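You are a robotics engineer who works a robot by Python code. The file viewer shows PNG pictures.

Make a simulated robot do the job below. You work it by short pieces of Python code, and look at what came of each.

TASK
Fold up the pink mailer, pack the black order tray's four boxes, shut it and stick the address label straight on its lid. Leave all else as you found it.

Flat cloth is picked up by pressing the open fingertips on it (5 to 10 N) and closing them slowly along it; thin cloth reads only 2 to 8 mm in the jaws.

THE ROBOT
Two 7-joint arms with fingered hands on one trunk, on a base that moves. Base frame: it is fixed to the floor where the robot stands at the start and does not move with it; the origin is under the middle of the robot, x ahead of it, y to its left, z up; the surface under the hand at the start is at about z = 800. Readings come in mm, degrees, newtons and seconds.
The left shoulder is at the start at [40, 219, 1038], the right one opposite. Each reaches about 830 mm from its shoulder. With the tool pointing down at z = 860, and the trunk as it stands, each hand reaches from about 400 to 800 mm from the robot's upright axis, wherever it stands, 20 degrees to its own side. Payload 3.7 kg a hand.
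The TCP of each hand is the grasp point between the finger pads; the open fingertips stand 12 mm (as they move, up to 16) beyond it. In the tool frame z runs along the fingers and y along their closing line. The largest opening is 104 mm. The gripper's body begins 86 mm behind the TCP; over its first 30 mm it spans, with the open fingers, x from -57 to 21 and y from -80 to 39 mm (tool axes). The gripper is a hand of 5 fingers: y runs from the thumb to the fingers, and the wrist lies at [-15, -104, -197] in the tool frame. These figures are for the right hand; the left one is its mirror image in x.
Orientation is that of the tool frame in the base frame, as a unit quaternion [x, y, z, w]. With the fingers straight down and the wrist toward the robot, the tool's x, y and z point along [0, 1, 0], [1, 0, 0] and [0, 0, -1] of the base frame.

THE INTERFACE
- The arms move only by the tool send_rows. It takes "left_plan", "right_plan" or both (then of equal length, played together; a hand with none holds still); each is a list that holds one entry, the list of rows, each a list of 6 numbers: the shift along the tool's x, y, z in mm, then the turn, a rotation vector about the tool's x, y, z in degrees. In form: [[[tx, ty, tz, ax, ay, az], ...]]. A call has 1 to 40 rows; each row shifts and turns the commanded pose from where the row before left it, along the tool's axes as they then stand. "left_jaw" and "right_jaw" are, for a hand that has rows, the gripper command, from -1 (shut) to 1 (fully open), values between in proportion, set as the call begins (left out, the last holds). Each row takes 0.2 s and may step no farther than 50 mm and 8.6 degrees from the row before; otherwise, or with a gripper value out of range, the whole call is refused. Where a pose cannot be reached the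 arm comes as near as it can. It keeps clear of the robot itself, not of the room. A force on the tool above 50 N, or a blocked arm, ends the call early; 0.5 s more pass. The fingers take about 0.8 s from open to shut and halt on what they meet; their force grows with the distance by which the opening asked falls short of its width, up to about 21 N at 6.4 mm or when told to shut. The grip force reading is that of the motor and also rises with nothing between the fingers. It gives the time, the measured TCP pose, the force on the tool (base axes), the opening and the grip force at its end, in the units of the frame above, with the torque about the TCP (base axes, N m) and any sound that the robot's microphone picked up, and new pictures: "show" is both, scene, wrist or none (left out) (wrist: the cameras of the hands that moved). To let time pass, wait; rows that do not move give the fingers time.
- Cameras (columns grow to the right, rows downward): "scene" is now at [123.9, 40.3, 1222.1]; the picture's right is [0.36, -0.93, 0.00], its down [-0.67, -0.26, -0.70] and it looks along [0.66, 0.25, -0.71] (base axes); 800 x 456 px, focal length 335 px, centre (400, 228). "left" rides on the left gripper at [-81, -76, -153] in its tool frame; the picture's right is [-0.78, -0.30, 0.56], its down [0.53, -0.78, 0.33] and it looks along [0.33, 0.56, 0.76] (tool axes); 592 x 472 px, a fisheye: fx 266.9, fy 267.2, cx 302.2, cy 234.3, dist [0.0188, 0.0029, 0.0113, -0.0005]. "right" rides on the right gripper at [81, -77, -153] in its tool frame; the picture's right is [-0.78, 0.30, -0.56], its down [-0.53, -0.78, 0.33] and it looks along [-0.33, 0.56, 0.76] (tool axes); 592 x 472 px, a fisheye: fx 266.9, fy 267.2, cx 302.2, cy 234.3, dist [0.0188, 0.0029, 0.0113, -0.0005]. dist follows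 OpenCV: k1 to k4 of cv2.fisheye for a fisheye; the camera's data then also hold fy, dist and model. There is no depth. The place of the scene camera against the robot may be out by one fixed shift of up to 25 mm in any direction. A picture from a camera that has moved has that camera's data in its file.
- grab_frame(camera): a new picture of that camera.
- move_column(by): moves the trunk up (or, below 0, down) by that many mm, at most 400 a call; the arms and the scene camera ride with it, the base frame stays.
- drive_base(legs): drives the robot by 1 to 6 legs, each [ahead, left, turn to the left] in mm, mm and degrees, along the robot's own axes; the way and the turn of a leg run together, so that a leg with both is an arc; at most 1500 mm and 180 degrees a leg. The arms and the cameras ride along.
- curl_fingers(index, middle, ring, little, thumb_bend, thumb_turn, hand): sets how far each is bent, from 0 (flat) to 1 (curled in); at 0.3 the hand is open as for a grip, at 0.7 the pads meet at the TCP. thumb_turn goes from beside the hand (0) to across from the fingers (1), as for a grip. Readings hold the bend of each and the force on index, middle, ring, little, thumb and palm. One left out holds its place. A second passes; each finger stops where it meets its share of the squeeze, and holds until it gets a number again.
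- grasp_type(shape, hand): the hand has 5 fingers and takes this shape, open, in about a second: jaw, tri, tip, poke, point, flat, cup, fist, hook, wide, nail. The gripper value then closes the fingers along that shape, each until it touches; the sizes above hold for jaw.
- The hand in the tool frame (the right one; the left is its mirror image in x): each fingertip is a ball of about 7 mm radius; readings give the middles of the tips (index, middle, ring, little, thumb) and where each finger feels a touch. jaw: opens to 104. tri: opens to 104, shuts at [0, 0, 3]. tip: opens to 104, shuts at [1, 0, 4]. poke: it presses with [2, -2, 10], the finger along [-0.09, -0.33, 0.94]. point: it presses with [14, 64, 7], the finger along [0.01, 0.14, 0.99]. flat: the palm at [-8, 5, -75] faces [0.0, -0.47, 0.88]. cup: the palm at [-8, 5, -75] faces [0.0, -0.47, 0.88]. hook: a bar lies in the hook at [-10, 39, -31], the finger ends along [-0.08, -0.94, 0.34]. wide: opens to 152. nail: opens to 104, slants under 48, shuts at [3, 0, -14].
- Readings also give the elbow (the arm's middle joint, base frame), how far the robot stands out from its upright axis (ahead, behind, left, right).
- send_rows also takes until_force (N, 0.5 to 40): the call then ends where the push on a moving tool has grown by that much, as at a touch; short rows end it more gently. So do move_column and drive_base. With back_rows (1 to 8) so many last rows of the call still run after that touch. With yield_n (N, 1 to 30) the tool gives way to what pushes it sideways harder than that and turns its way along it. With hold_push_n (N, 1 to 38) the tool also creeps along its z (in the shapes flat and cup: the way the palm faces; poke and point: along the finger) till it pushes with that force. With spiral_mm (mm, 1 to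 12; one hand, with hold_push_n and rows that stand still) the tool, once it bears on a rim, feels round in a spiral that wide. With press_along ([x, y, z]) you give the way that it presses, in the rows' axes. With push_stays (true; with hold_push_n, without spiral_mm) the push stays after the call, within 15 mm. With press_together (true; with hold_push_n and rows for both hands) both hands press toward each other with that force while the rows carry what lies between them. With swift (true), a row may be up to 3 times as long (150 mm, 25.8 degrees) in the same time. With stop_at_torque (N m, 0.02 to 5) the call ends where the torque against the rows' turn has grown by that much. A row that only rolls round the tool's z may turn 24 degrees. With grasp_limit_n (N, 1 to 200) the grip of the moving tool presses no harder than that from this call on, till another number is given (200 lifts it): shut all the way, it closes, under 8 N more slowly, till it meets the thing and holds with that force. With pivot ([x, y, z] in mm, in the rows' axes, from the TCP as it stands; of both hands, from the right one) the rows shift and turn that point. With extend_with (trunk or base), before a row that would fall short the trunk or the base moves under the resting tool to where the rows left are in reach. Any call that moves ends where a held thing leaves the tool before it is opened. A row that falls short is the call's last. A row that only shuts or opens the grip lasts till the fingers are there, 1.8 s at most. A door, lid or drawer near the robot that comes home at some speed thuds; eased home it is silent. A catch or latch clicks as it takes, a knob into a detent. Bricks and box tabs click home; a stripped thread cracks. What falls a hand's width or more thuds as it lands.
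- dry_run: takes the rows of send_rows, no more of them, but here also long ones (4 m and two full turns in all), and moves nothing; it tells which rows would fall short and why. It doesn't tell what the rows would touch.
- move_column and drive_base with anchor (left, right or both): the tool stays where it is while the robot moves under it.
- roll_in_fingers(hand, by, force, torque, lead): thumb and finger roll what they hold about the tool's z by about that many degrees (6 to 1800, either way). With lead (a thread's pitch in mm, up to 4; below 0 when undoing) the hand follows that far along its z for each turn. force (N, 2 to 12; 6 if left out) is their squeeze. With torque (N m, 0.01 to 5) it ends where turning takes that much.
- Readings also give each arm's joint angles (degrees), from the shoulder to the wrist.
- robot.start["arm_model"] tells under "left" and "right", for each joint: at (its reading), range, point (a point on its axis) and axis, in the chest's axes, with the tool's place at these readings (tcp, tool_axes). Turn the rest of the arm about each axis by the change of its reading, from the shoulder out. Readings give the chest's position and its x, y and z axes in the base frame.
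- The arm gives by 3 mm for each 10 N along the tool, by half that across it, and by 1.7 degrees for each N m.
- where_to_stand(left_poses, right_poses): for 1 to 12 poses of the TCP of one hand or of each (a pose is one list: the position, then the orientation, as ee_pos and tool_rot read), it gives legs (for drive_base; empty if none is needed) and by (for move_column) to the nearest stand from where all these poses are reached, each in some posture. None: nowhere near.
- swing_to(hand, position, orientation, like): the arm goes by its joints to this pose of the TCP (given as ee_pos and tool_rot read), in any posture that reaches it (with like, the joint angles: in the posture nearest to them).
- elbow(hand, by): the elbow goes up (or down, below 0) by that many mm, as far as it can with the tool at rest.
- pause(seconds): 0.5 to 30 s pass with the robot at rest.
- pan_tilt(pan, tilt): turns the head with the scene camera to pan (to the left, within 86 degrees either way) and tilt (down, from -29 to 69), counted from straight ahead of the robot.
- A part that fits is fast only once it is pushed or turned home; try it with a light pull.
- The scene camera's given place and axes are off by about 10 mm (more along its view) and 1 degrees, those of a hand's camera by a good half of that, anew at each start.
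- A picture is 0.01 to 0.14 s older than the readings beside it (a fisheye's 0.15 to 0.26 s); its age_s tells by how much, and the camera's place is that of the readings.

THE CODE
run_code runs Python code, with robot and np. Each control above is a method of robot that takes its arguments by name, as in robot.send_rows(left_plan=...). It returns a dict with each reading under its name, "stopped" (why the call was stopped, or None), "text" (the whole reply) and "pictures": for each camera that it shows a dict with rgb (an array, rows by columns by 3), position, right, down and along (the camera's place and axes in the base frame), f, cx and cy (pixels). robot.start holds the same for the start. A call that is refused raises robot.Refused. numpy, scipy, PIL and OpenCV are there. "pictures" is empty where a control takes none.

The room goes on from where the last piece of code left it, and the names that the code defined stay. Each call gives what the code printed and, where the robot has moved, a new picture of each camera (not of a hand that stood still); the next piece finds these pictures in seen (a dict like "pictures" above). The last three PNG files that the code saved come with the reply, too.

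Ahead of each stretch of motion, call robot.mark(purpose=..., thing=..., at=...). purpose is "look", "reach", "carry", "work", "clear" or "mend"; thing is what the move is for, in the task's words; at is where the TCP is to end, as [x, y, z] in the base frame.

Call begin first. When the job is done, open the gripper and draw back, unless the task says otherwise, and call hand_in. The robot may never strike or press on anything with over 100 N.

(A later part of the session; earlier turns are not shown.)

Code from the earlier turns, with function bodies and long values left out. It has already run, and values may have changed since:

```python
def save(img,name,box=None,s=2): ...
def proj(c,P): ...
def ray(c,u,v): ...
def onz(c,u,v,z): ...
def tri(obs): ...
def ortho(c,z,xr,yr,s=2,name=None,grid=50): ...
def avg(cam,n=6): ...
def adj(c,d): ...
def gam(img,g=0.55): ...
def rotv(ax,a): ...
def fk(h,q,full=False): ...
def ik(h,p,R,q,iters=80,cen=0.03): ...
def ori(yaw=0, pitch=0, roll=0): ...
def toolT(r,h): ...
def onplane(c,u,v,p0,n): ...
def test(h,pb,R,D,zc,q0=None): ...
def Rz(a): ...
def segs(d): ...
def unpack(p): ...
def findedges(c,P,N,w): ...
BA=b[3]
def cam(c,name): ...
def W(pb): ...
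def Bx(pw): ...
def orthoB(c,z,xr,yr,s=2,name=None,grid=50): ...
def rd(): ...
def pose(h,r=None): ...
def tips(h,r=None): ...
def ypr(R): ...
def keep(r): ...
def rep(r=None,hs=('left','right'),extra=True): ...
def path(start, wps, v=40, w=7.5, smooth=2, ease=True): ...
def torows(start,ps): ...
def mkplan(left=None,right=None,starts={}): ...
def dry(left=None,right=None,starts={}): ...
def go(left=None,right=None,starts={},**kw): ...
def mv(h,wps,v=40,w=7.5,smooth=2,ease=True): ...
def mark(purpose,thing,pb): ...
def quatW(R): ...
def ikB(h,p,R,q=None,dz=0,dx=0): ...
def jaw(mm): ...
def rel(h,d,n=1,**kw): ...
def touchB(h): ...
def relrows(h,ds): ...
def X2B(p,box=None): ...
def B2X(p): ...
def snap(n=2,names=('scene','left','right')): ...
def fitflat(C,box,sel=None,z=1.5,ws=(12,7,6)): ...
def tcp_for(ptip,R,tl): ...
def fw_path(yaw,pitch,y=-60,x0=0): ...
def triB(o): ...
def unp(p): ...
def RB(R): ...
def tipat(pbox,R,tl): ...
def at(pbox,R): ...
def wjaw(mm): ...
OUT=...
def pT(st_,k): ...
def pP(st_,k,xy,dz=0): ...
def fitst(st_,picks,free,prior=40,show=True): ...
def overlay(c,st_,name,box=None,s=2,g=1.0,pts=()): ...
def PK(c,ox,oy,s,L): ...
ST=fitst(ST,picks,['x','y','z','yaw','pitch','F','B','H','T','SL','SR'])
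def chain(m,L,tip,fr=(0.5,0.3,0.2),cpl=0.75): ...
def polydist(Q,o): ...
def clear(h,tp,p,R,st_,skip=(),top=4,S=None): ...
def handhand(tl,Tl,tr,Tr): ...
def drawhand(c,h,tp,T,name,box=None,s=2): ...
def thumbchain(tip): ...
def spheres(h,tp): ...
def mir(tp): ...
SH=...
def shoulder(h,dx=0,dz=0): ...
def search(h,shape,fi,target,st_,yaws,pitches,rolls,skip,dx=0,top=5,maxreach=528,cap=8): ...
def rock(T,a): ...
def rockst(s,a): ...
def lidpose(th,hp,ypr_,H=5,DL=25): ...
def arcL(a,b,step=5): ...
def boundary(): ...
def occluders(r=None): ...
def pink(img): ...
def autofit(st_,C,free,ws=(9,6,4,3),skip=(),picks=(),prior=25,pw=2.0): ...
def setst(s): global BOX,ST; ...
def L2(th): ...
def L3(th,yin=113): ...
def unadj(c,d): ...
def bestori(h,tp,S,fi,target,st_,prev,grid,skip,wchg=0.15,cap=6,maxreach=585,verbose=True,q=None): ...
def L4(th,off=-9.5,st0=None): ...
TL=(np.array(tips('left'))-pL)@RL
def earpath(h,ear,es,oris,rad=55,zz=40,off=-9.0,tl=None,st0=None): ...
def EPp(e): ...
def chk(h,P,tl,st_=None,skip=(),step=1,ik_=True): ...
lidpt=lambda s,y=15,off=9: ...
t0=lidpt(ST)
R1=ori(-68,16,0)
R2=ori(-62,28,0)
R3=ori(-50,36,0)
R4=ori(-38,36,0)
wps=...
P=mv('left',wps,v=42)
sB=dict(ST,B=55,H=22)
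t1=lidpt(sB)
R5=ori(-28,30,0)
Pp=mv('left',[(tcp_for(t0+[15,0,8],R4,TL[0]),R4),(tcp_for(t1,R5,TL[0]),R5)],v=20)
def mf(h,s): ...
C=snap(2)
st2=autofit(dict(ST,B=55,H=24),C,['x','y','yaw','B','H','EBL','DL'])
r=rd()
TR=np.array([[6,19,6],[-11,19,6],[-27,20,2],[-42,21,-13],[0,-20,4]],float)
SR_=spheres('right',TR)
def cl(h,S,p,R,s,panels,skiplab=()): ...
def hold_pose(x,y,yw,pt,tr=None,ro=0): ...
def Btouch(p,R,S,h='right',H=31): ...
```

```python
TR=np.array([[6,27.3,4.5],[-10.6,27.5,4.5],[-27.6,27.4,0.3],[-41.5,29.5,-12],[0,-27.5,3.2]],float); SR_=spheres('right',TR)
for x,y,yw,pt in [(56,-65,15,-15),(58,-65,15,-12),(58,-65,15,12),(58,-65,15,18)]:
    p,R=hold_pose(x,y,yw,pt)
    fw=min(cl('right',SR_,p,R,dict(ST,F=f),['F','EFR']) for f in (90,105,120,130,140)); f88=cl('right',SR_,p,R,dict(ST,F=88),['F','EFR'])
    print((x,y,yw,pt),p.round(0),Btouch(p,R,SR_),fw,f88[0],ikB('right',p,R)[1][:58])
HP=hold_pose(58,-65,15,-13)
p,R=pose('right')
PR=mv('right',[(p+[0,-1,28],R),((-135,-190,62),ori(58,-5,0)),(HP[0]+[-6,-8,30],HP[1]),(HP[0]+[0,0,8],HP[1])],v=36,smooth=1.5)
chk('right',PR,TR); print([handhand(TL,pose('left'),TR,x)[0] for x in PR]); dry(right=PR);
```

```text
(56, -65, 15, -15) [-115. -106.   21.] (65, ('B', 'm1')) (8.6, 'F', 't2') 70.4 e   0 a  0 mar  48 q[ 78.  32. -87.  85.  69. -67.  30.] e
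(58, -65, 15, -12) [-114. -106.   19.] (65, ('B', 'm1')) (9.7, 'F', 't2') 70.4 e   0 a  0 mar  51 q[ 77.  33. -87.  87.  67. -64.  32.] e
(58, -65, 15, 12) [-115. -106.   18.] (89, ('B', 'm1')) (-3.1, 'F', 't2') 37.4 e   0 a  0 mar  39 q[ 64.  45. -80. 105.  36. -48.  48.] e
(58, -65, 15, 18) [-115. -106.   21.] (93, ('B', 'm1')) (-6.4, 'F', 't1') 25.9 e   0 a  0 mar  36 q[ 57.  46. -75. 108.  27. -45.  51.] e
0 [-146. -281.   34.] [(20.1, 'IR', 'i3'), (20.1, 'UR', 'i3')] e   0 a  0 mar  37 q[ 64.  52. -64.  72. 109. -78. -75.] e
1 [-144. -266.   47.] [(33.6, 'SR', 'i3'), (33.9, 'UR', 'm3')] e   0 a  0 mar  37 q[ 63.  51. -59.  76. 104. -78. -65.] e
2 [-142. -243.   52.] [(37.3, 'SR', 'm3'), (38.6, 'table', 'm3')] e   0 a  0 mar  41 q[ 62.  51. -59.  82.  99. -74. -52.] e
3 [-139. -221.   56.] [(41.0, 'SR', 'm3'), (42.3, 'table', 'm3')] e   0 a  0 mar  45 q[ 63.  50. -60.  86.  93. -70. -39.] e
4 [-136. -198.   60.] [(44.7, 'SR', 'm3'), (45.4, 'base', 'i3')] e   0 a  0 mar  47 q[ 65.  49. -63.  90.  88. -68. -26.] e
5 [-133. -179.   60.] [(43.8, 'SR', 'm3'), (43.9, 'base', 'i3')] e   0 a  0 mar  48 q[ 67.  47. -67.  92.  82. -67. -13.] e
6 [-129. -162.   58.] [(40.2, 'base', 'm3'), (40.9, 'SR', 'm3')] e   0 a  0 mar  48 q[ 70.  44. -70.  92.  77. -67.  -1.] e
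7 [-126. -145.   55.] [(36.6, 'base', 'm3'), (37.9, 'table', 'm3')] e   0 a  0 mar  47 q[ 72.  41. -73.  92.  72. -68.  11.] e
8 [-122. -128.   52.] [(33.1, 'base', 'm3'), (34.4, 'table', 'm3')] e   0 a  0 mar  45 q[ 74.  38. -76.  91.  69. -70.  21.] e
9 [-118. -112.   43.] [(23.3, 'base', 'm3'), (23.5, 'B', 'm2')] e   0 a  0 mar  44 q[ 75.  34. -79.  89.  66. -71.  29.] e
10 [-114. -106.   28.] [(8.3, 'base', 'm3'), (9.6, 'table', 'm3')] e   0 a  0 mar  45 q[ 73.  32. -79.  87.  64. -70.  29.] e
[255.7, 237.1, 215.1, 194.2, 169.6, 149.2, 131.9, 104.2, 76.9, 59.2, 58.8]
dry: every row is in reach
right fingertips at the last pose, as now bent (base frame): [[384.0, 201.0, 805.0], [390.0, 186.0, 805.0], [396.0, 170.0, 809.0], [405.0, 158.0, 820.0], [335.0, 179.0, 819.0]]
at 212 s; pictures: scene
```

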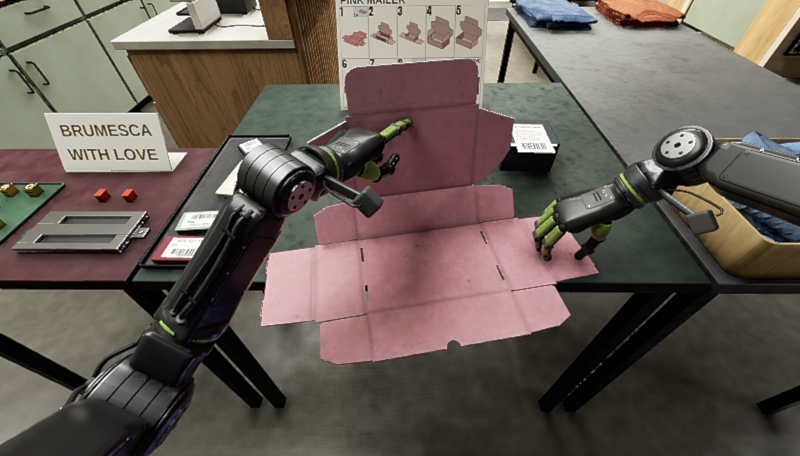

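```python
def FWp(f,y=38,rad=61,off=-9.0,st0=None):
    s=dict(st0 or ST,F=f,B=66,H=31); R=RB(ori(np.interp(f,[0,60,140],[-52,-48,-38]),np.interp(f,[0,60,140],[43,33,12]),0))
    return pP(s,'F',(-80-rad,y),off)-R@TL[0],R,s
S=spheres('left',TL); q=None
for f in (-8,0,20,45,70,90,110,125,140):
    p,R,s=FWp(f); q,t=ikB('left',p,R,q); print(f,p.round(0),clear('left',TL,p,R,s,[('F',['i3'])],2,S),handhand(TL,(p,R),TR,HP)[0],t)
p0,R0,_=FWp(-8); fw=R0@np.array([0,0.76,0.65])
PL=mv('left',[(tcp_for((-200,-20,170),ori(-42,33,0),TL[0]),ori(-42,33,0)),(tcp_for((-340,-5,60),R0,TL[0]),R0),(p0-fw*42,R0),(p0,R0)],v=40)
chk('left',PL,TL,step=2); dry(left=PL);
```

```text
-8 [-335.   12.  -99.] [(-5.1, 'F', 'i2'), (-4.7, 'EFL', 'palm')] 174.1 e   0 a  0 mar  32 q[-19.  26. -36. 112.   1.  -1.   7.] elb[-700.  350.   38.] wr[-483.  162.  -26.]
0 [-337.   12.  -91.] [(-2.9, 'EFL', 'palm'), (-2.6, 'F', 'i2')] 172.9 e   0 a  0 mar  30 q[-20.  26. -36. 114.  -0.  -3.   8.] elb[-702.  351.   40.] wr[-485.  162.  -18.]
20 [-341.   14.  -66.] [(-2.8, 'EFL', 'palm'), (0.3, 'F', 'i2')] 167.5 e   0 a  0 mar  22 q[-21.  27. -36. 122.  -4. -13.  12.] elb[-706.  354.   42.] wr[-489.  158.   19.]
45 [-336.   19.  -37.] [(1.1, 'EFL', 'palm'), (4.1, 'F', 'i2')] 156.6 e   0 a  0 mar  15 q[-16.  29. -39. 129.  -8. -27.  20.] elb[-684.  366.   43.] wr[-483.  154.   63.]
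70 [-323.   24.  -14.] [(7.7, 'F', 'i2'), (9.5, 'EFL', 'palm')] 135.5 e   0 a  0 mar  10 q[ -8.  31. -43. 134.  -7. -42.  26.] elb[-642.  376.   41.] wr[-468.  148.  104.]
90 [-310.   29.   -0.] [(10.4, 'F', 'i2'), (19.5, 'EFL', 'palm')] 121.0 e   0 a  0 mar   7 q[  1.  31. -45. 137.  -3. -56.  28.] elb[-603.  373.   39.] wr[-451.  140.  134.]
110 [-296.   34.    7.] [(12.6, 'F', 'i2'), (23.2, 'EFL', 'l1')] 112.2 e   0 a  0 mar   8 q[  8.  29. -46. 136.   1. -67.  30.] elb[-565.  365.   40.] wr[-430.  132.  156.]
125 [-286.   36.    7.] [(13.8, 'F', 'i2'), (21.7, 'EFL', 'r1')] 110.0 e   0 a  0 mar   9 q[ 15.  29. -49. 135.   5. -73.  33.] elb[-535.  362.   46.] wr[-414.  124.  168.]
140 [-278.   38.    4.] [(14.3, 'F', 'i2'), (19.6, 'EFL', 'r1')] 105.1 e   0 a  0 mar  12 q[ 21.  29. -52. 132.   8. -78.  38.] elb[-505.  364.   58.] wr[-398.  117.  175.]
0 [-96.  39. 126.] [(21.8, 'H', 'i3'), (31.2, 'T', 'i3')] e   0 a  0 mar  34 q[ 38.  22. -37. 110.  24. -60.  21.] e
2 [-172.   36.  111.] [(101.1, 'H', 'i3'), (108.4, 'DL', 'l1')] e   0 a  0 mar  20 q[ 33.  33. -43. 124.  24. -55.  28.] e
4 [-246.   34.   91.] [(103.1, 'F', 't2'), (103.6, 'base', 't2')] e   0 a  0 mar   9 q[ 23.  41. -45. 135.  19. -49.  30.] e
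6 [-303.   36.   40.] [(51.5, 'F', 't2'), (54.1, 'EFL', 't2')] e   0 a  0 mar   6 q[  3.  43. -44. 138.  -1. -35.  34.] e
8 [-360.   39.  -13.] [(18.2, 'EFL', 'r1'), (22.2, 'F', 'm1')] e   0 a  0 mar  11 q[-19.  41. -40. 133. -30. -17.  46.] e
10 [-367.   39.  -84.] [(-0.6, 'F', 'i3'), (11.8, 'EFL', 'palm')] e   0 a  0 mar  26 q[-27.  30. -32. 118. -41.   1.  49.] e
12 [-335.   12.  -99.] [(5.5, 'EFL', 'palm'), (5.8, 'F', 'i2')] e   0 a  0 mar  32 q[-18.  26. -37. 112. -39.  -2.  48.] e
dry: every row is in reach
left fingertips at the last pose, as now bent (base frame): [[189.0, 287.0, 784.0], [142.0, 375.0, 738.0], [150.0, 389.0, 739.0], [156.0, 400.0, 742.0], [153.0, 319.0, 740.0]]
at 212 s; pictures: scene
```

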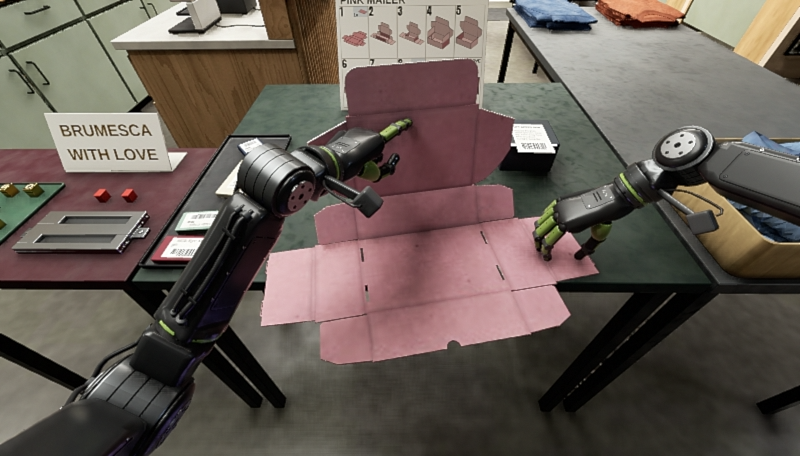

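```python
mark('reach','pink mailer base: hold it down',HP[0])
go(right=PR); rep(hs=('right',))
def press(h,F,n=3,**kw):
    p,R=pose(h); d=(np.array([0,0,-1.0])@R).tolist()
    return keep(robot.send_rows(**{h+'_plan':[[[0.]*6]*n]},hold_push_n=F,press_along=d,push_stays=True,**kw))
press('right',18,5); rep()
C=snap(2)
st2=autofit(ST,C,['x','y','yaw','B','H'])
overlay(C['scene'],st2,'s.png',(200,60,620,380),3)
overlay(C['right'],st2,'r.png',None,2)
```

```text
t 214.2 stopped: None {'right_touch': [[9.1, 23.8, 11.3], [-8.7, 24.8, 11.6], None, None, None]}
 R p[-115.5 -108.1   18.5] ypr[ 25.7 -12.6   0.3] F[ 1.5 -2.1  7.4] w38.4 ff[6.2, 1.4, 0.0, 0.1, 0.0, 0.0] q[98, 30, -119, 88, 83, -45, 38]
    idx [-97.3 -93.4   9.8] mid [ -89.1 -107.9    9.4] thumb [-139.5 -119.4   21.4]
t 215.7 stopped: None {'left_mean force': [-0.13, 0.13, -0.1], 'right_mean force': [-1.89, -3.68, 16.34], 'right_touch': [[10.5, 24.9, 11.0], [-8.8, 23.9, 11.0], None, None, None]}
 L p[-77.5  38.5 128.5] ypr[-27.9  29.7   0. ] F[ 0.  -0.1 -0.2] w50.9 ff[0.0, 0.1, 0.0, 0.1, 0.0, 0.0] q[36, 15, -30, 106, 22, -62, 13]
    idx [-20.   -5.3 197.7] mid [-103.6   64.3  175.4] thumb [-72.7  15.7 165.5]
 R p[-115.1 -107.6   18.2] ypr[ 25.7 -11.9   0.6] F[-4.1 -6.  18.8] w37.9 ff[12.4, 6.6, 0.0, 0.0, 0.0, 0.1] q[98, 30, -119, 88, 82, -44, 39]
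    idx [-96.8 -92.8   9.8] mid [ -88.6 -107.3    9.3] thumb [-139.1 -118.8   20.8]
{'x': (-158.6, 0.2), 'y': (-43.9, 0.3), 'yaw': (10.7, 0.1), 'B': (49.6, 0.4), 'H': (30.7, 0.6)} [154, 73, 21] med 0.46
at 216 s; pictures: scene, right, s.png, r.png
```

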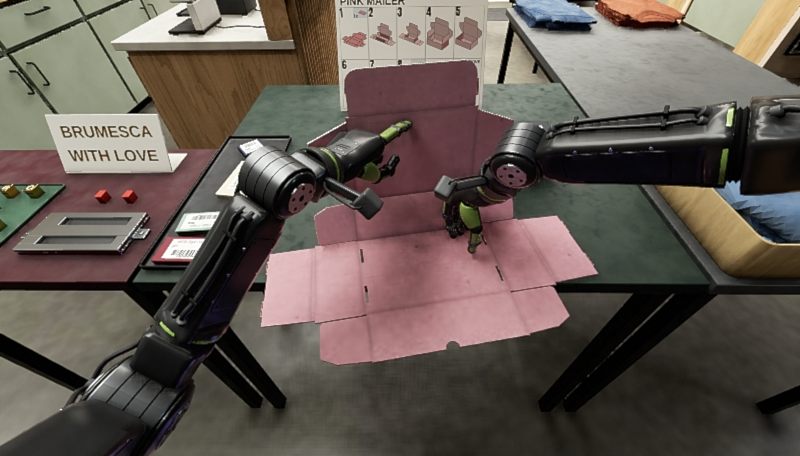

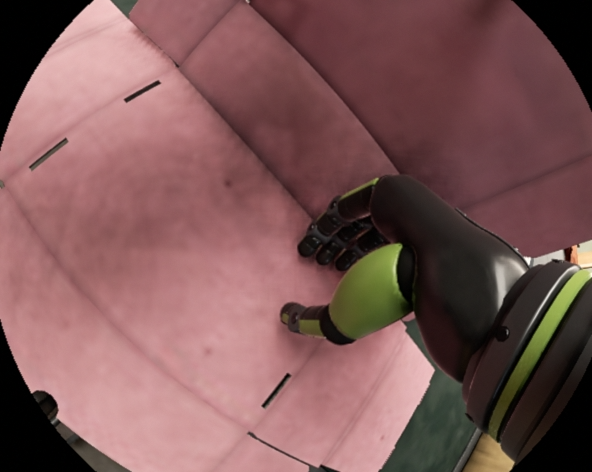

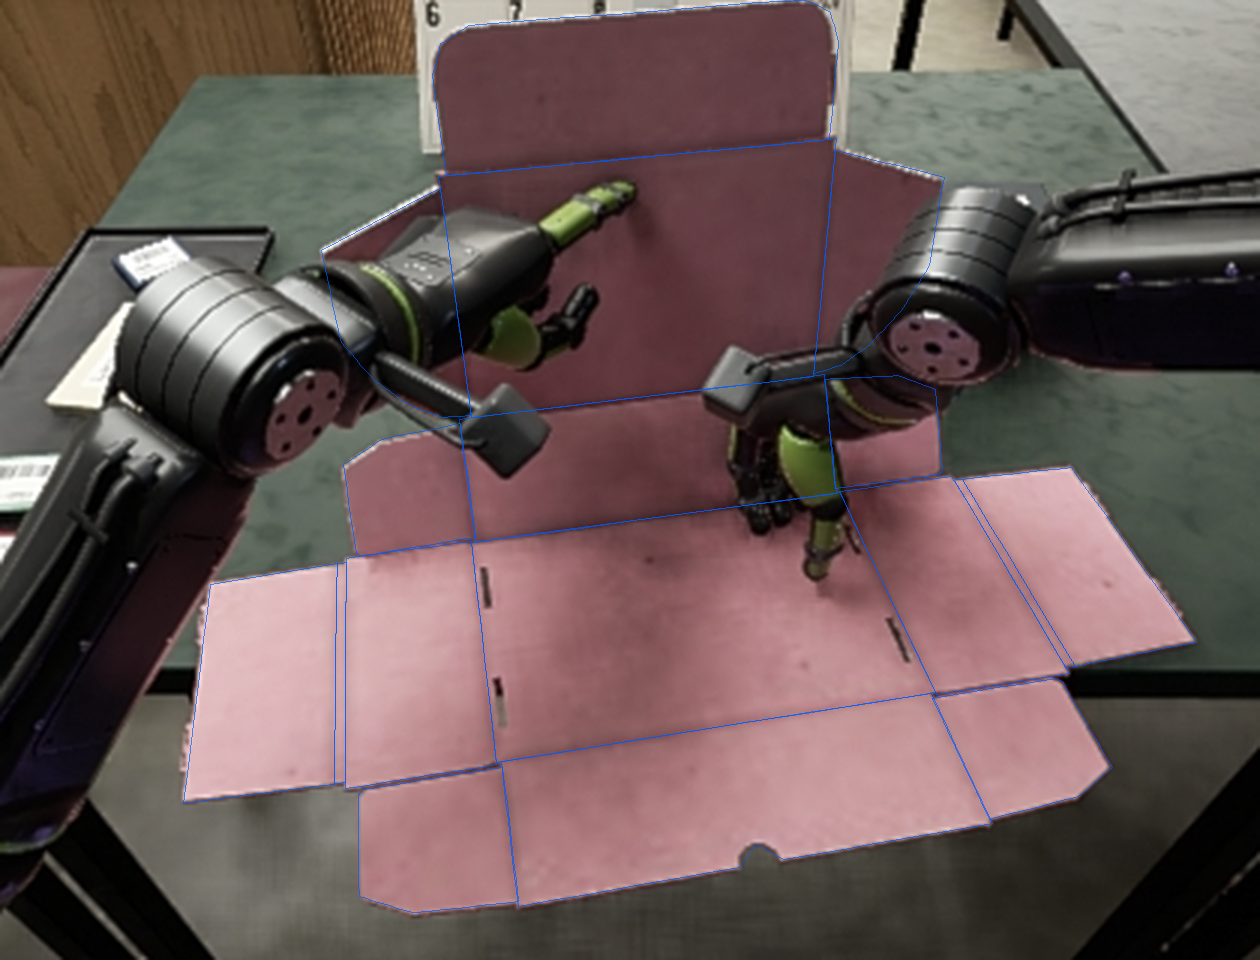

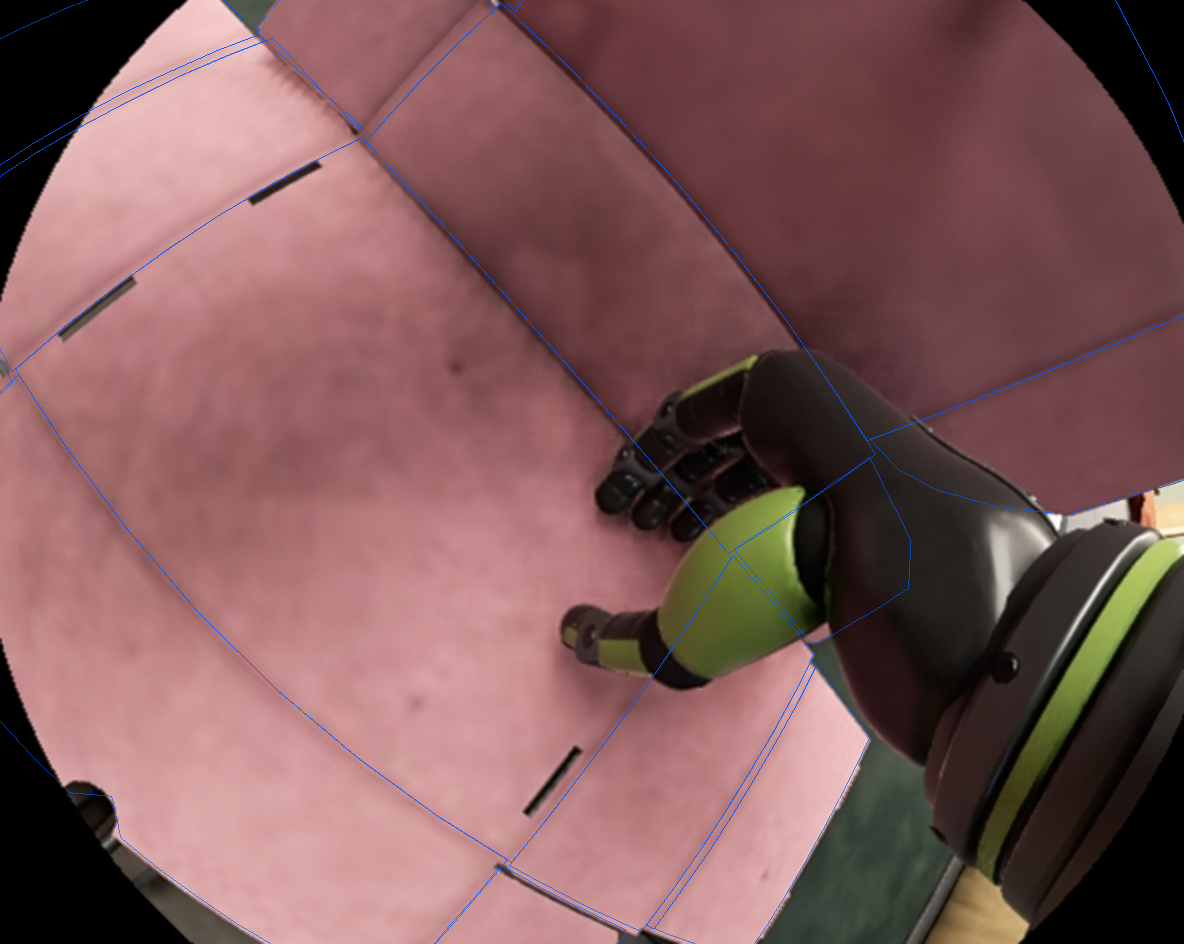

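```python
setst(dict(st2,F=0)); HP=pose('right')
def FWp(f,y=-34,rad=60,off=-9.0,st0=None):
    s=dict(st0 or ST,F=f,B=66,H=31); R=RB(ori(np.interp(f,[0,60,140],[-54,-50,-42]),np.interp(f,[0,60,140],[47,36,14]),0))
    return pP(s,'F',(-80-rad,y),off)-R@TL[0],R,s
q=None
for f in (-8,0,20,45,70,90,110,125,140):
    p,R,s=FWp(f); q,t=ikB('left',p,R,q); print(f,p.round(0),clear('left',TL,p,R,s,[('F',['i3'])],2,S),handhand(TL,(p,R),TR,HP),t)
p0,R0,_=FWp(-9); fw=R0@np.array([0,0.76,0.65])
Ra=ori(-40,35,0)
PL=mv('left',[(tcp_for((-190,25,175),Ra,TL[0]),Ra),(tcp_for((-335,-30,70),R0,TL[0]),R0),(p0-fw*58+[0,0,6],R0),(p0,R0)],v=40,smooth=1.5)
chk('left',PL,TL,dict(ST,B=66),step=1); print([handhand(TL,x,TR,HP)[0] for x in PL]); dry(left=PL);
PF=path(PL[-1],[FWp(f)[:2] for f in (0,20,45,70,90,110,125,138)],v=11,smooth=1); print(len(PF))
dry(left=PL+PF);
```

```text
-8 [-314.  -62. -102.] [(-2.9, 'F', 'i2'), (21.1, 'EFL', 'palm')] (138.0, 'i3', 't2') e   0 a  0 mar  38 q[-12.  15. -42. 101.  -3.   2.   6.] elb[-671.  293.   15.] wr[-461.   97.  -44.]
0 [-316.  -62.  -94.] [(-1.2, 'F', 'i2'), (23.2, 'EFL', 'palm')] (136.7, 'i3', 't2') e   0 a  0 mar  38 q[-13.  15. -42. 103.  -3.   0.   6.] elb[-673.  294.   16.] wr[-463.   97.  -36.]
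20 [-321.  -59.  -70.] [(1.2, 'F', 'i2'), (24.3, 'EFL', 'palm')] (130.4, 'i3', 't2') e   0 a  0 mar  32 q[-14.  16. -42. 112.  -7. -11.  10.] elb[-680.  296.   18.] wr[-468.   94.    2.]
45 [-316.  -54.  -41.] [(1.6, 'F', 'palm'), (28.0, 'EFL', 'palm')] (117.3, 'i3', 't2') e   0 a  0 mar  25 q[-10.  18. -45. 119. -12. -25.  18.] elb[-660.  306.   17.] wr[-463.   90.   47.]
70 [-304.  -47.  -18.] [(6.1, 'F', 'palm'), (34.2, 'EFL', 'palm')] (99.2, 'i3', 't2') e   0 a  0 mar  19 q[ -2.  20. -49. 125. -12. -41.  24.] elb[-616.  316.   18.] wr[-448.   86.   90.]
90 [-292.  -41.   -5.] [(10.1, 'F', 'i2'), (37.1, 'base', 'r1')] (82.2, 'i3', 't2') e   0 a  0 mar  17 q[  7.  20. -52. 127.  -8. -54.  28.] elb[-573.  317.   22.] wr[-431.   81.  121.]
110 [-278.  -35.    2.] [(12.1, 'F', 'i2'), (34.1, 'base', 'r1')] (64.4, 'i3', 't2') e   0 a  0 mar  18 q[ 14.  20. -53. 126.  -3. -64.  30.] elb[-534.  314.   29.] wr[-411.   74.  145.]
125 [-268.  -32.    3.] [(13.1, 'F', 'i2'), (31.0, 'base', 'm1')] (51.9, 'i3', 't2') e   0 a  0 mar  19 q[ 20.  19. -55. 125.   1. -70.  33.] elb[-505.  313.   40.] wr[-395.   68.  158.]
140 [-260.  -29.    0.] [(13.6, 'F', 'r1'), (25.1, 'base', 't3')] (41.9, 'i3', 't2') e   0 a  0 mar  21 q[ 27.  20. -58. 123.   5. -75.  37.] elb[-476.  314.   54.] wr[-379.   61.  166.]
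0 [-96.  43. 125.] [(-10.1, 'DL', 'palm'), (-6.2, 'H', 'palm')] e   0 a  0 mar  34 q[ 37.  23. -36. 110.  24. -59.  20.] e
1 [-132.   52.  118.] [(5.8, 'H', 'i3'), (19.5, 'DL', 'palm')] e   0 a  0 mar  26 q[ 34.  30. -38. 118.  25. -55.  24.] e
2 [-169.   60.  111.] [(44.5, 'H', 'i3'), (49.1, 'DL', 'palm')] e   0 a  0 mar  19 q[ 29.  36. -39. 125.  26. -51.  25.] e
3 [-206.   69.  105.] [(79.0, 'DL', 'palm'), (83.2, 'H', 'i3')] e   0 a  0 mar  13 q[ 24.  42. -38. 131.  26. -46.  26.] e
4 [-239.   71.   92.] [(104.1, 'F', 't2'), (104.1, 'SL', 't2')] e   0 a  0 mar   9 q[ 16.  46. -37. 135.  23. -41.  27.] e
5 [-266.   58.   69.] [(80.0, 'EFL', 't2'), (80.0, 'F', 't2')] e   0 a  0 mar   8 q[  7.  45. -38. 136.  13. -35.  28.] e
6 [-293.   45.   45.] [(55.5, 'F', 't2'), (56.2, 'EFL', 't2')] e   0 a  0 mar   8 q[ -1.  42. -39. 136.   2. -29.  29.] e
7 [-320.   32.   21.] [(31.5, 'F', 't2'), (34.7, 'EFL', 'm2')] e   0 a  0 mar  10 q[ -9.  40. -39. 134.  -8. -21.  31.] e
8 [-346.   19.   -3.] [(18.8, 'EFL', 'r2'), (20.6, 'F', 'r2')] e   0 a  0 mar  14 q[-17.  36. -39. 130. -19. -13.  33.] e
9 [-360.    5.  -33.] [(7.9, 'F', 'r1'), (8.3, 'EFL', 'l1')] e   0 a  0 mar  20 q[-22.  30. -38. 124. -25.  -5.  34.] e
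10 [-358.   -9.  -68.] [(10.3, 'F', 'palm'), (10.7, 'EFL', 'palm')] e   0 a  0 mar  28 q[-22.  25. -37. 116. -27.   1.  32.] e
11 [-353.  -24. -100.] [(9.4, 'F', 'i3'), (17.5, 'EFL', 'palm')] e   0 a  0 mar  36 q[-21.  20. -37. 108. -26.   6.  28.] e
12 [-328.  -49. -104.] [(8.9, 'F', 'i2'), (25.3, 'EFL', 'palm')] e   0 a  0 mar  39 q[-16.  16. -40. 103. -25.   3.  27.] e
13 [-314.  -62. -103.] [(8.0, 'F', 'i2'), (30.0, 'EFL', 'palm')] e   0 a  0 mar  38 q[-13.  15. -41. 101. -24.   2.  26.] e
[79.4, 77.6, 63.7, 50.1, 48.0, 55.9, 77.8, 107.3, 140.6, 169.9, 183.9, 180.6, 153.0, 138.2]
dry: every row is in reach
left fingertips at the last pose, as now bent (base frame): [[194.0, 216.0, 784.0], [152.0, 303.0, 731.0], [160.0, 316.0, 732.0], [167.0, 327.0, 734.0], [161.0, 247.0, 737.0]]
15
dry: every row is in reach
left fingertips at the last pose, as now bent (base frame): [[290.0, 221.0, 849.0], [220.0, 306.0, 855.0], [227.0, 320.0, 858.0], [233.0, 331.0, 863.0], [237.0, 256.0, 834.0]]
at 216 s; pictures: scene
```

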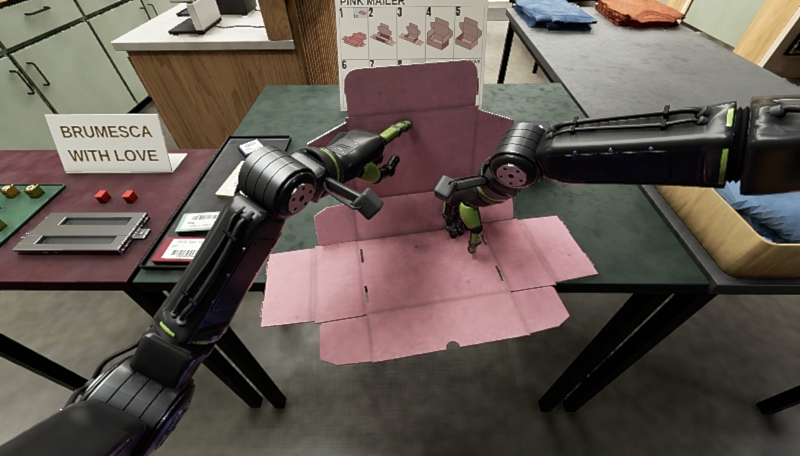

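```python
PL=mv('left',[(tcp_for((-190,25,175),Ra,TL[0]),Ra),(tcp_for((-345,-25,70),R0,TL[0]),R0),(p0-fw*60+[-10,0,2],R0),(p0,R0)],v=40,smooth=1.5)
d=dry(left=PL)
if 'every row' in d['text']:
    mark('reach','pink mailer front wall',PL[-1][0]); go(left=PL); rep()
    C=snap(2)
    st2=autofit(dict(ST,B=62),C,['x','y','yaw','B','H','F'])
    overlay(C['scene'],st2,'s.png',(200,60,620,456),3)
    overlay(C['left'],st2,'l.png',None,2)
```

```text
dry: every row is in reach
left fingertips at the last pose, as now bent (base frame): [[194.0, 216.0, 784.0], [152.0, 303.0, 731.0], [160.0, 316.0, 731.0], [167.0, 327.0, 734.0], [161.0, 247.0, 737.0]]
t 219.8 stopped: None {'right_touch': [[10.7, 29.3, 11.8], None, None, None, None]}
 L p[-313.7  -59.5 -104.2] ypr[-43.2  47.1  -0.1] F[ 0.5  0.2 -0.2] w50.9 ff[0.1, 0.0, 0.0, 0.0, 0.0, 0.0] q[-12, 15, -42, 101, 8, 3, -5]
    idx [-287.3 -100.4  -16.8] mid [-341.2  -19.2  -70. ] thumb [-323.7  -74.6  -64.5]
 R p[-115.6 -106.8   19.7] ypr[ 25.8 -11.8   0.6] F[-1.4 -3.1 16.8] w38.9 ff[17.0, 0.0, 0.0, 0.0, 0.0, 0.1] q[98, 30, -119, 88, 82, -44, 38]
    idx [-94.7 -89.4   9.7] mid [ -86.2 -105.4    9.7] thumb [-139.6 -118.1   22.3]
{'x': (-158.4, 0.2), 'y': (-43.5, 0.3), 'yaw': (10.8, 0.1), 'B': (62.9, 1.4), 'H': (22.5, 2.0), 'F': (0.5, 0.4)} [135, 49, 18] med 0.4
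at 220 s; pictures: scene, left, s.png, l.png
```

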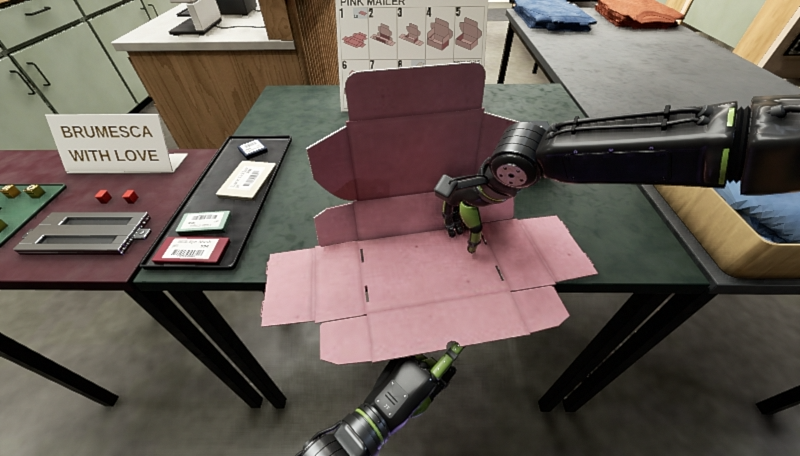

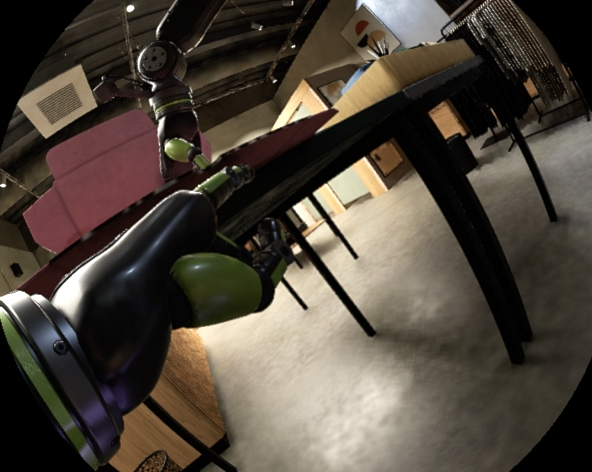

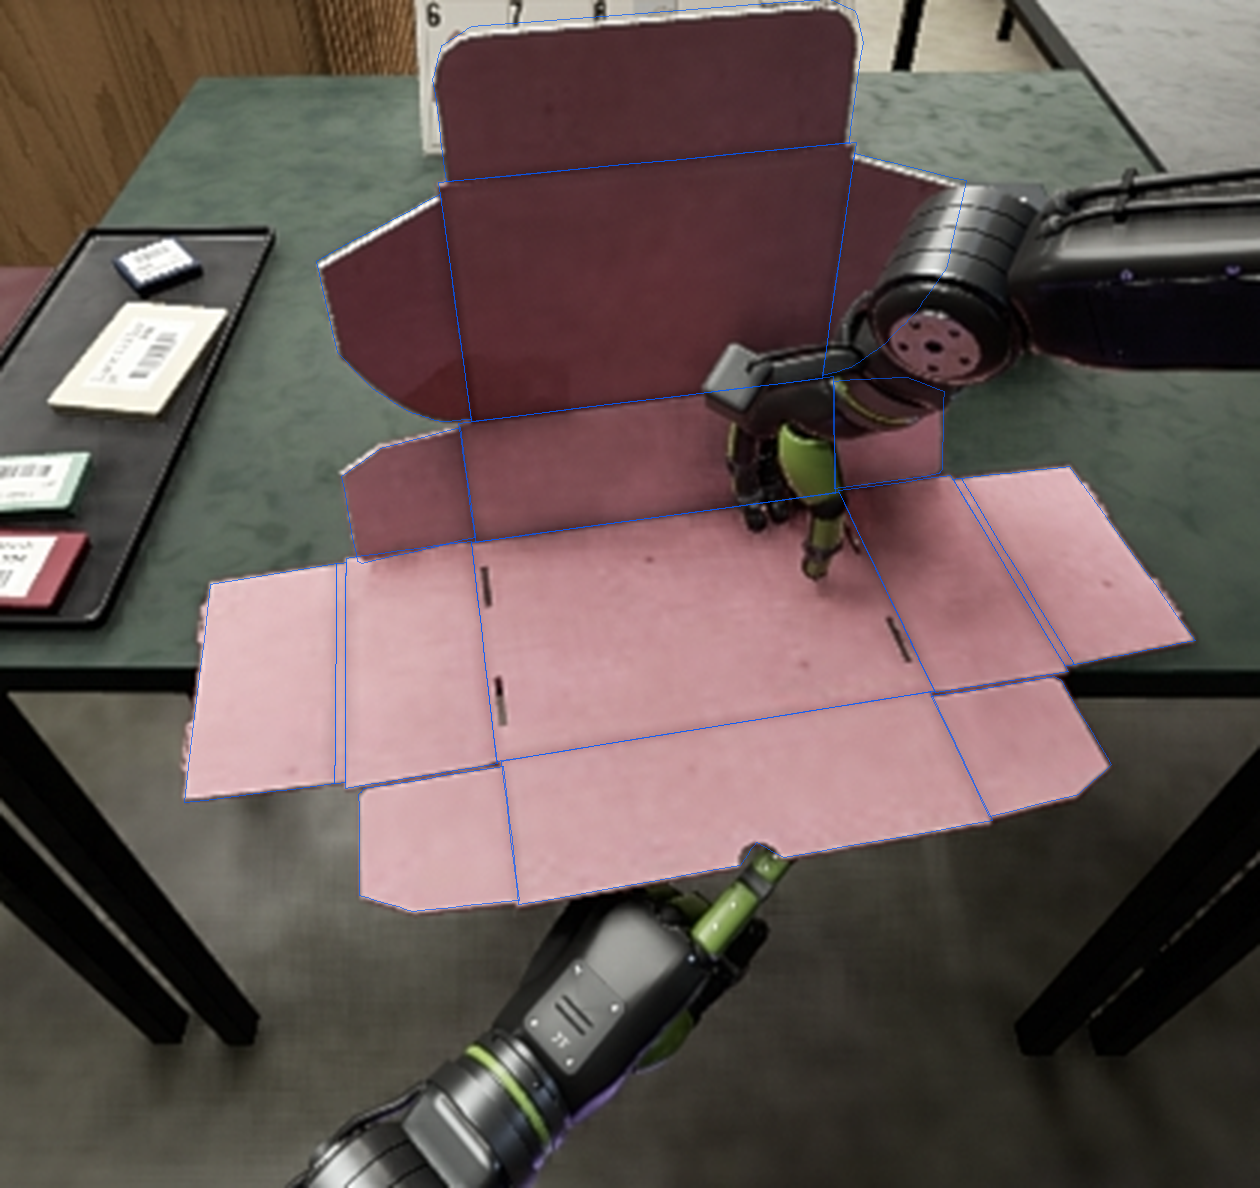

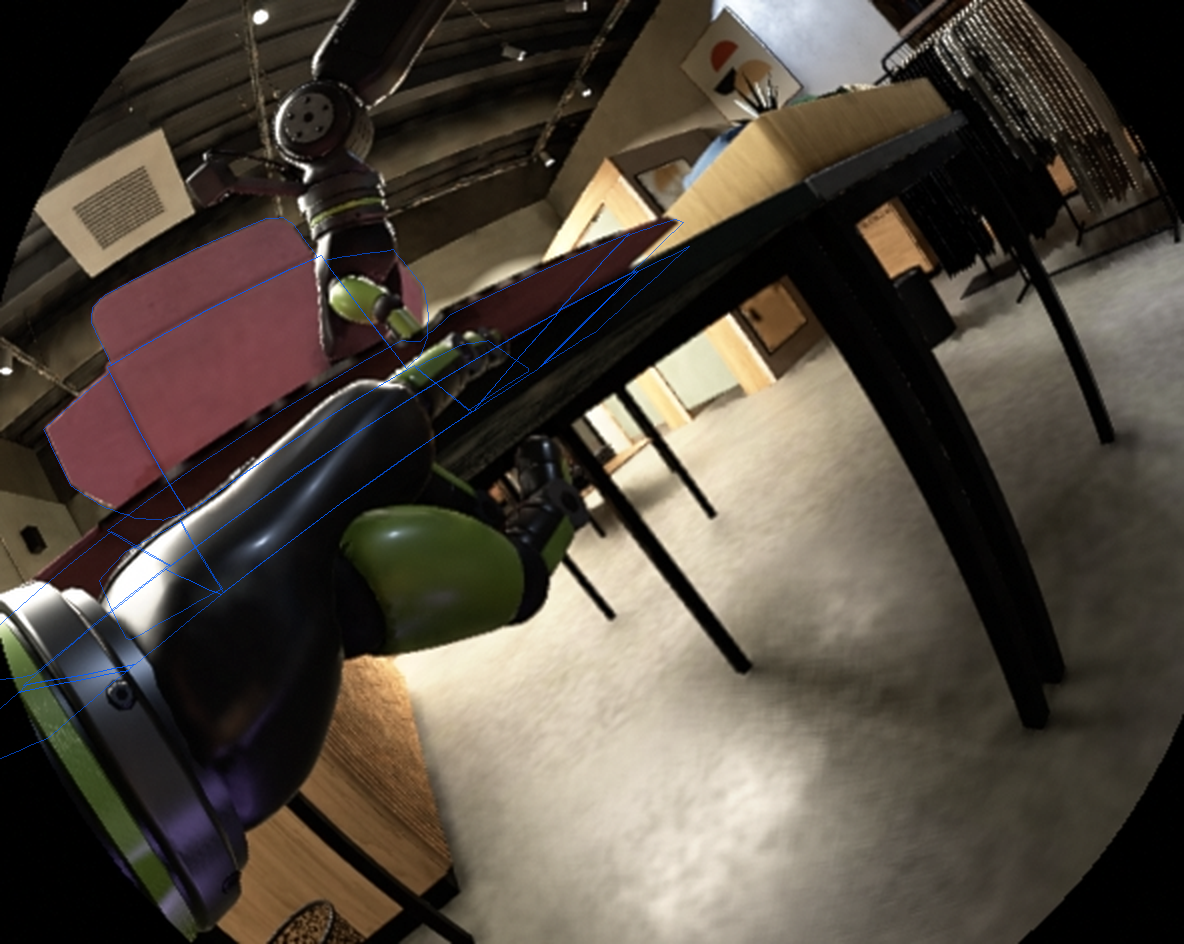

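```python
setst(dict(st2,F=0,B=58,H=29))
p,R=pose('right'); tl=(TR[0]+TR[1])/2; piv=p+R@tl
y_,p_,r_=ypr(R); Rn=ori(y_,0.5,0.6); HP2=(tcp_for(piv,Rn,tl),Rn)
print([ (f,cl('right',SR_,*HP2,dict(ST,F=f),['F','EFR'])) for f in (110,120,130,135,140)], Btouch(*HP2,SR_))
PR=path((p,R),[(tcp_for(piv,ori(y_,pp,0.6),tl),ori(y_,pp,0.6)) for pp in (-8,-4,0.5)],w=4,ease=False,smooth=0); PR+= [PR[-1]]*3
mark('work','pink mailer base: hold it down',HP2[0])
go(right=PR,hold_push_n=27,push_stays=True); rep(hs=('right',))
```

```text
[(110, (35.6, 'F', 't1')), (120, (22.3, 'F', 't1')), (130, (10.8, 'F', 't1')), (135, (6.9, 'F', 't2')), (140, (1.9, 'F', 't2'))] (81, ('B', 'm1'))
t 221.7 stopped: None {'left_mean force': [-0.04, -0.2, -0.27], 'right_mean force': [-1.27, -2.33, 25.23], 'right_touch': [[10.7, 34.5, 11.8], None, None, None, [2.5, -33.2, 12.3]]}
 R p[-117.6 -104.6   14.7] ypr[25.6  0.4  0.6] F[ 0.6 -1.1 26.4] w43.9 ff[14.6, 0.0, 0.1, 0.0, 10.9, 0.0] q[96, 36, -119, 98, 57, -37, 58]
    idx [-91.  -85.2  10.3] mid [ -90.  -103.    10.5] thumb [-142.9 -118.3   10.9]
at 222 s; pictures: scene, right
```

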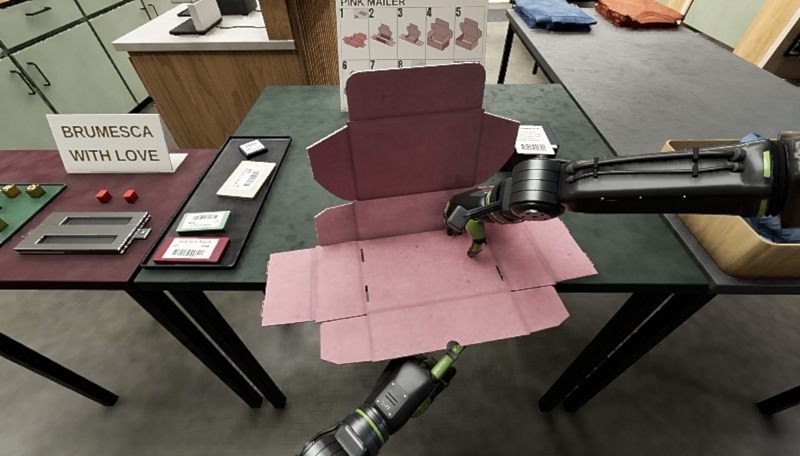

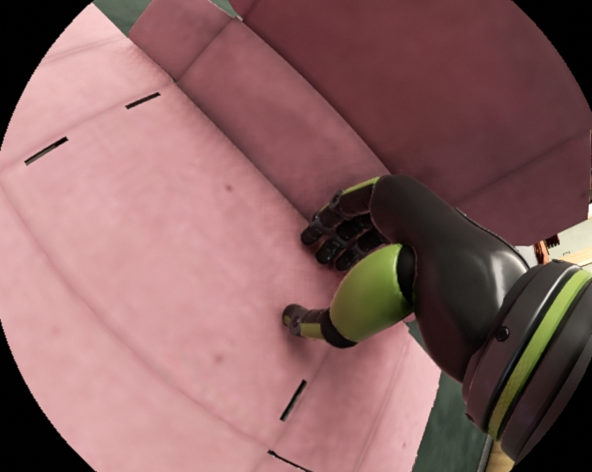

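```python
PF=mv('left',[FWp(f)[:2] for f in (0,20,45,70,90,110)],v=10,smooth=1)
mark('work','pink mailer front wall: fold up',FWp(136)[0]); go(left=PF); rep()
C=snap(2)
st2=autofit(dict(ST,F=105),C,['x','y','yaw','B','H','F'])
overlay(C['scene'],st2,'s.png',(200,160,620,420),3)
overlay(C['left'],st2,'l.png',None,2)
overlay(C['right'],st2,'r.png',None,2)
```

```text
t 225.0 stopped: None {'left_touch': [[-9.6, 103.1, -21.6], None, None, None, None], 'right_touch': [[10.6, 28.9, 11.6], [-10.2, 26.3, 11.7], None, None, [4.4, -31.1, 12.2]]}
 L p[-278.   -38.7    4. ] ypr[-34.8  22.7   0.4] F[-3.9 -0.5 -0.6] w49.7 ff[3.3, 0.0, 0.0, 0.1, 0.0, 0.1] q[-1, 4, -38, 126, -2, -64, 4]
    idx [-220.4  -93.9   62.3] mid [-296.1  -13.6   54.9] thumb [-272.6  -64.5   38.8]
 R p[-117.5 -107.3   14. ] ypr[25.8  0.3  0.5] F[ 1.1 -2.4 25.4] w41.6 ff[10.6, 0.4, 0.0, 0.1, 15.0, 0.0] q[96, 36, -119, 98, 58, -37, 57]
    idx [-95.6 -89.4   9.4] mid [ -87.8 -104.8   10.3] thumb [-142.8 -119.    11.1]
{'x': (-156.4, 0.5), 'y': (-44.6, 0.6), 'yaw': (10.8, 0.1), 'B': (62.5, 1.1), 'H': (21.8, 1.8), 'F': (104.5, 1.2)} [65, 62, 27] med 0.55
at 225 s; pictures: scene, left, s.png, l.png, r.png
```

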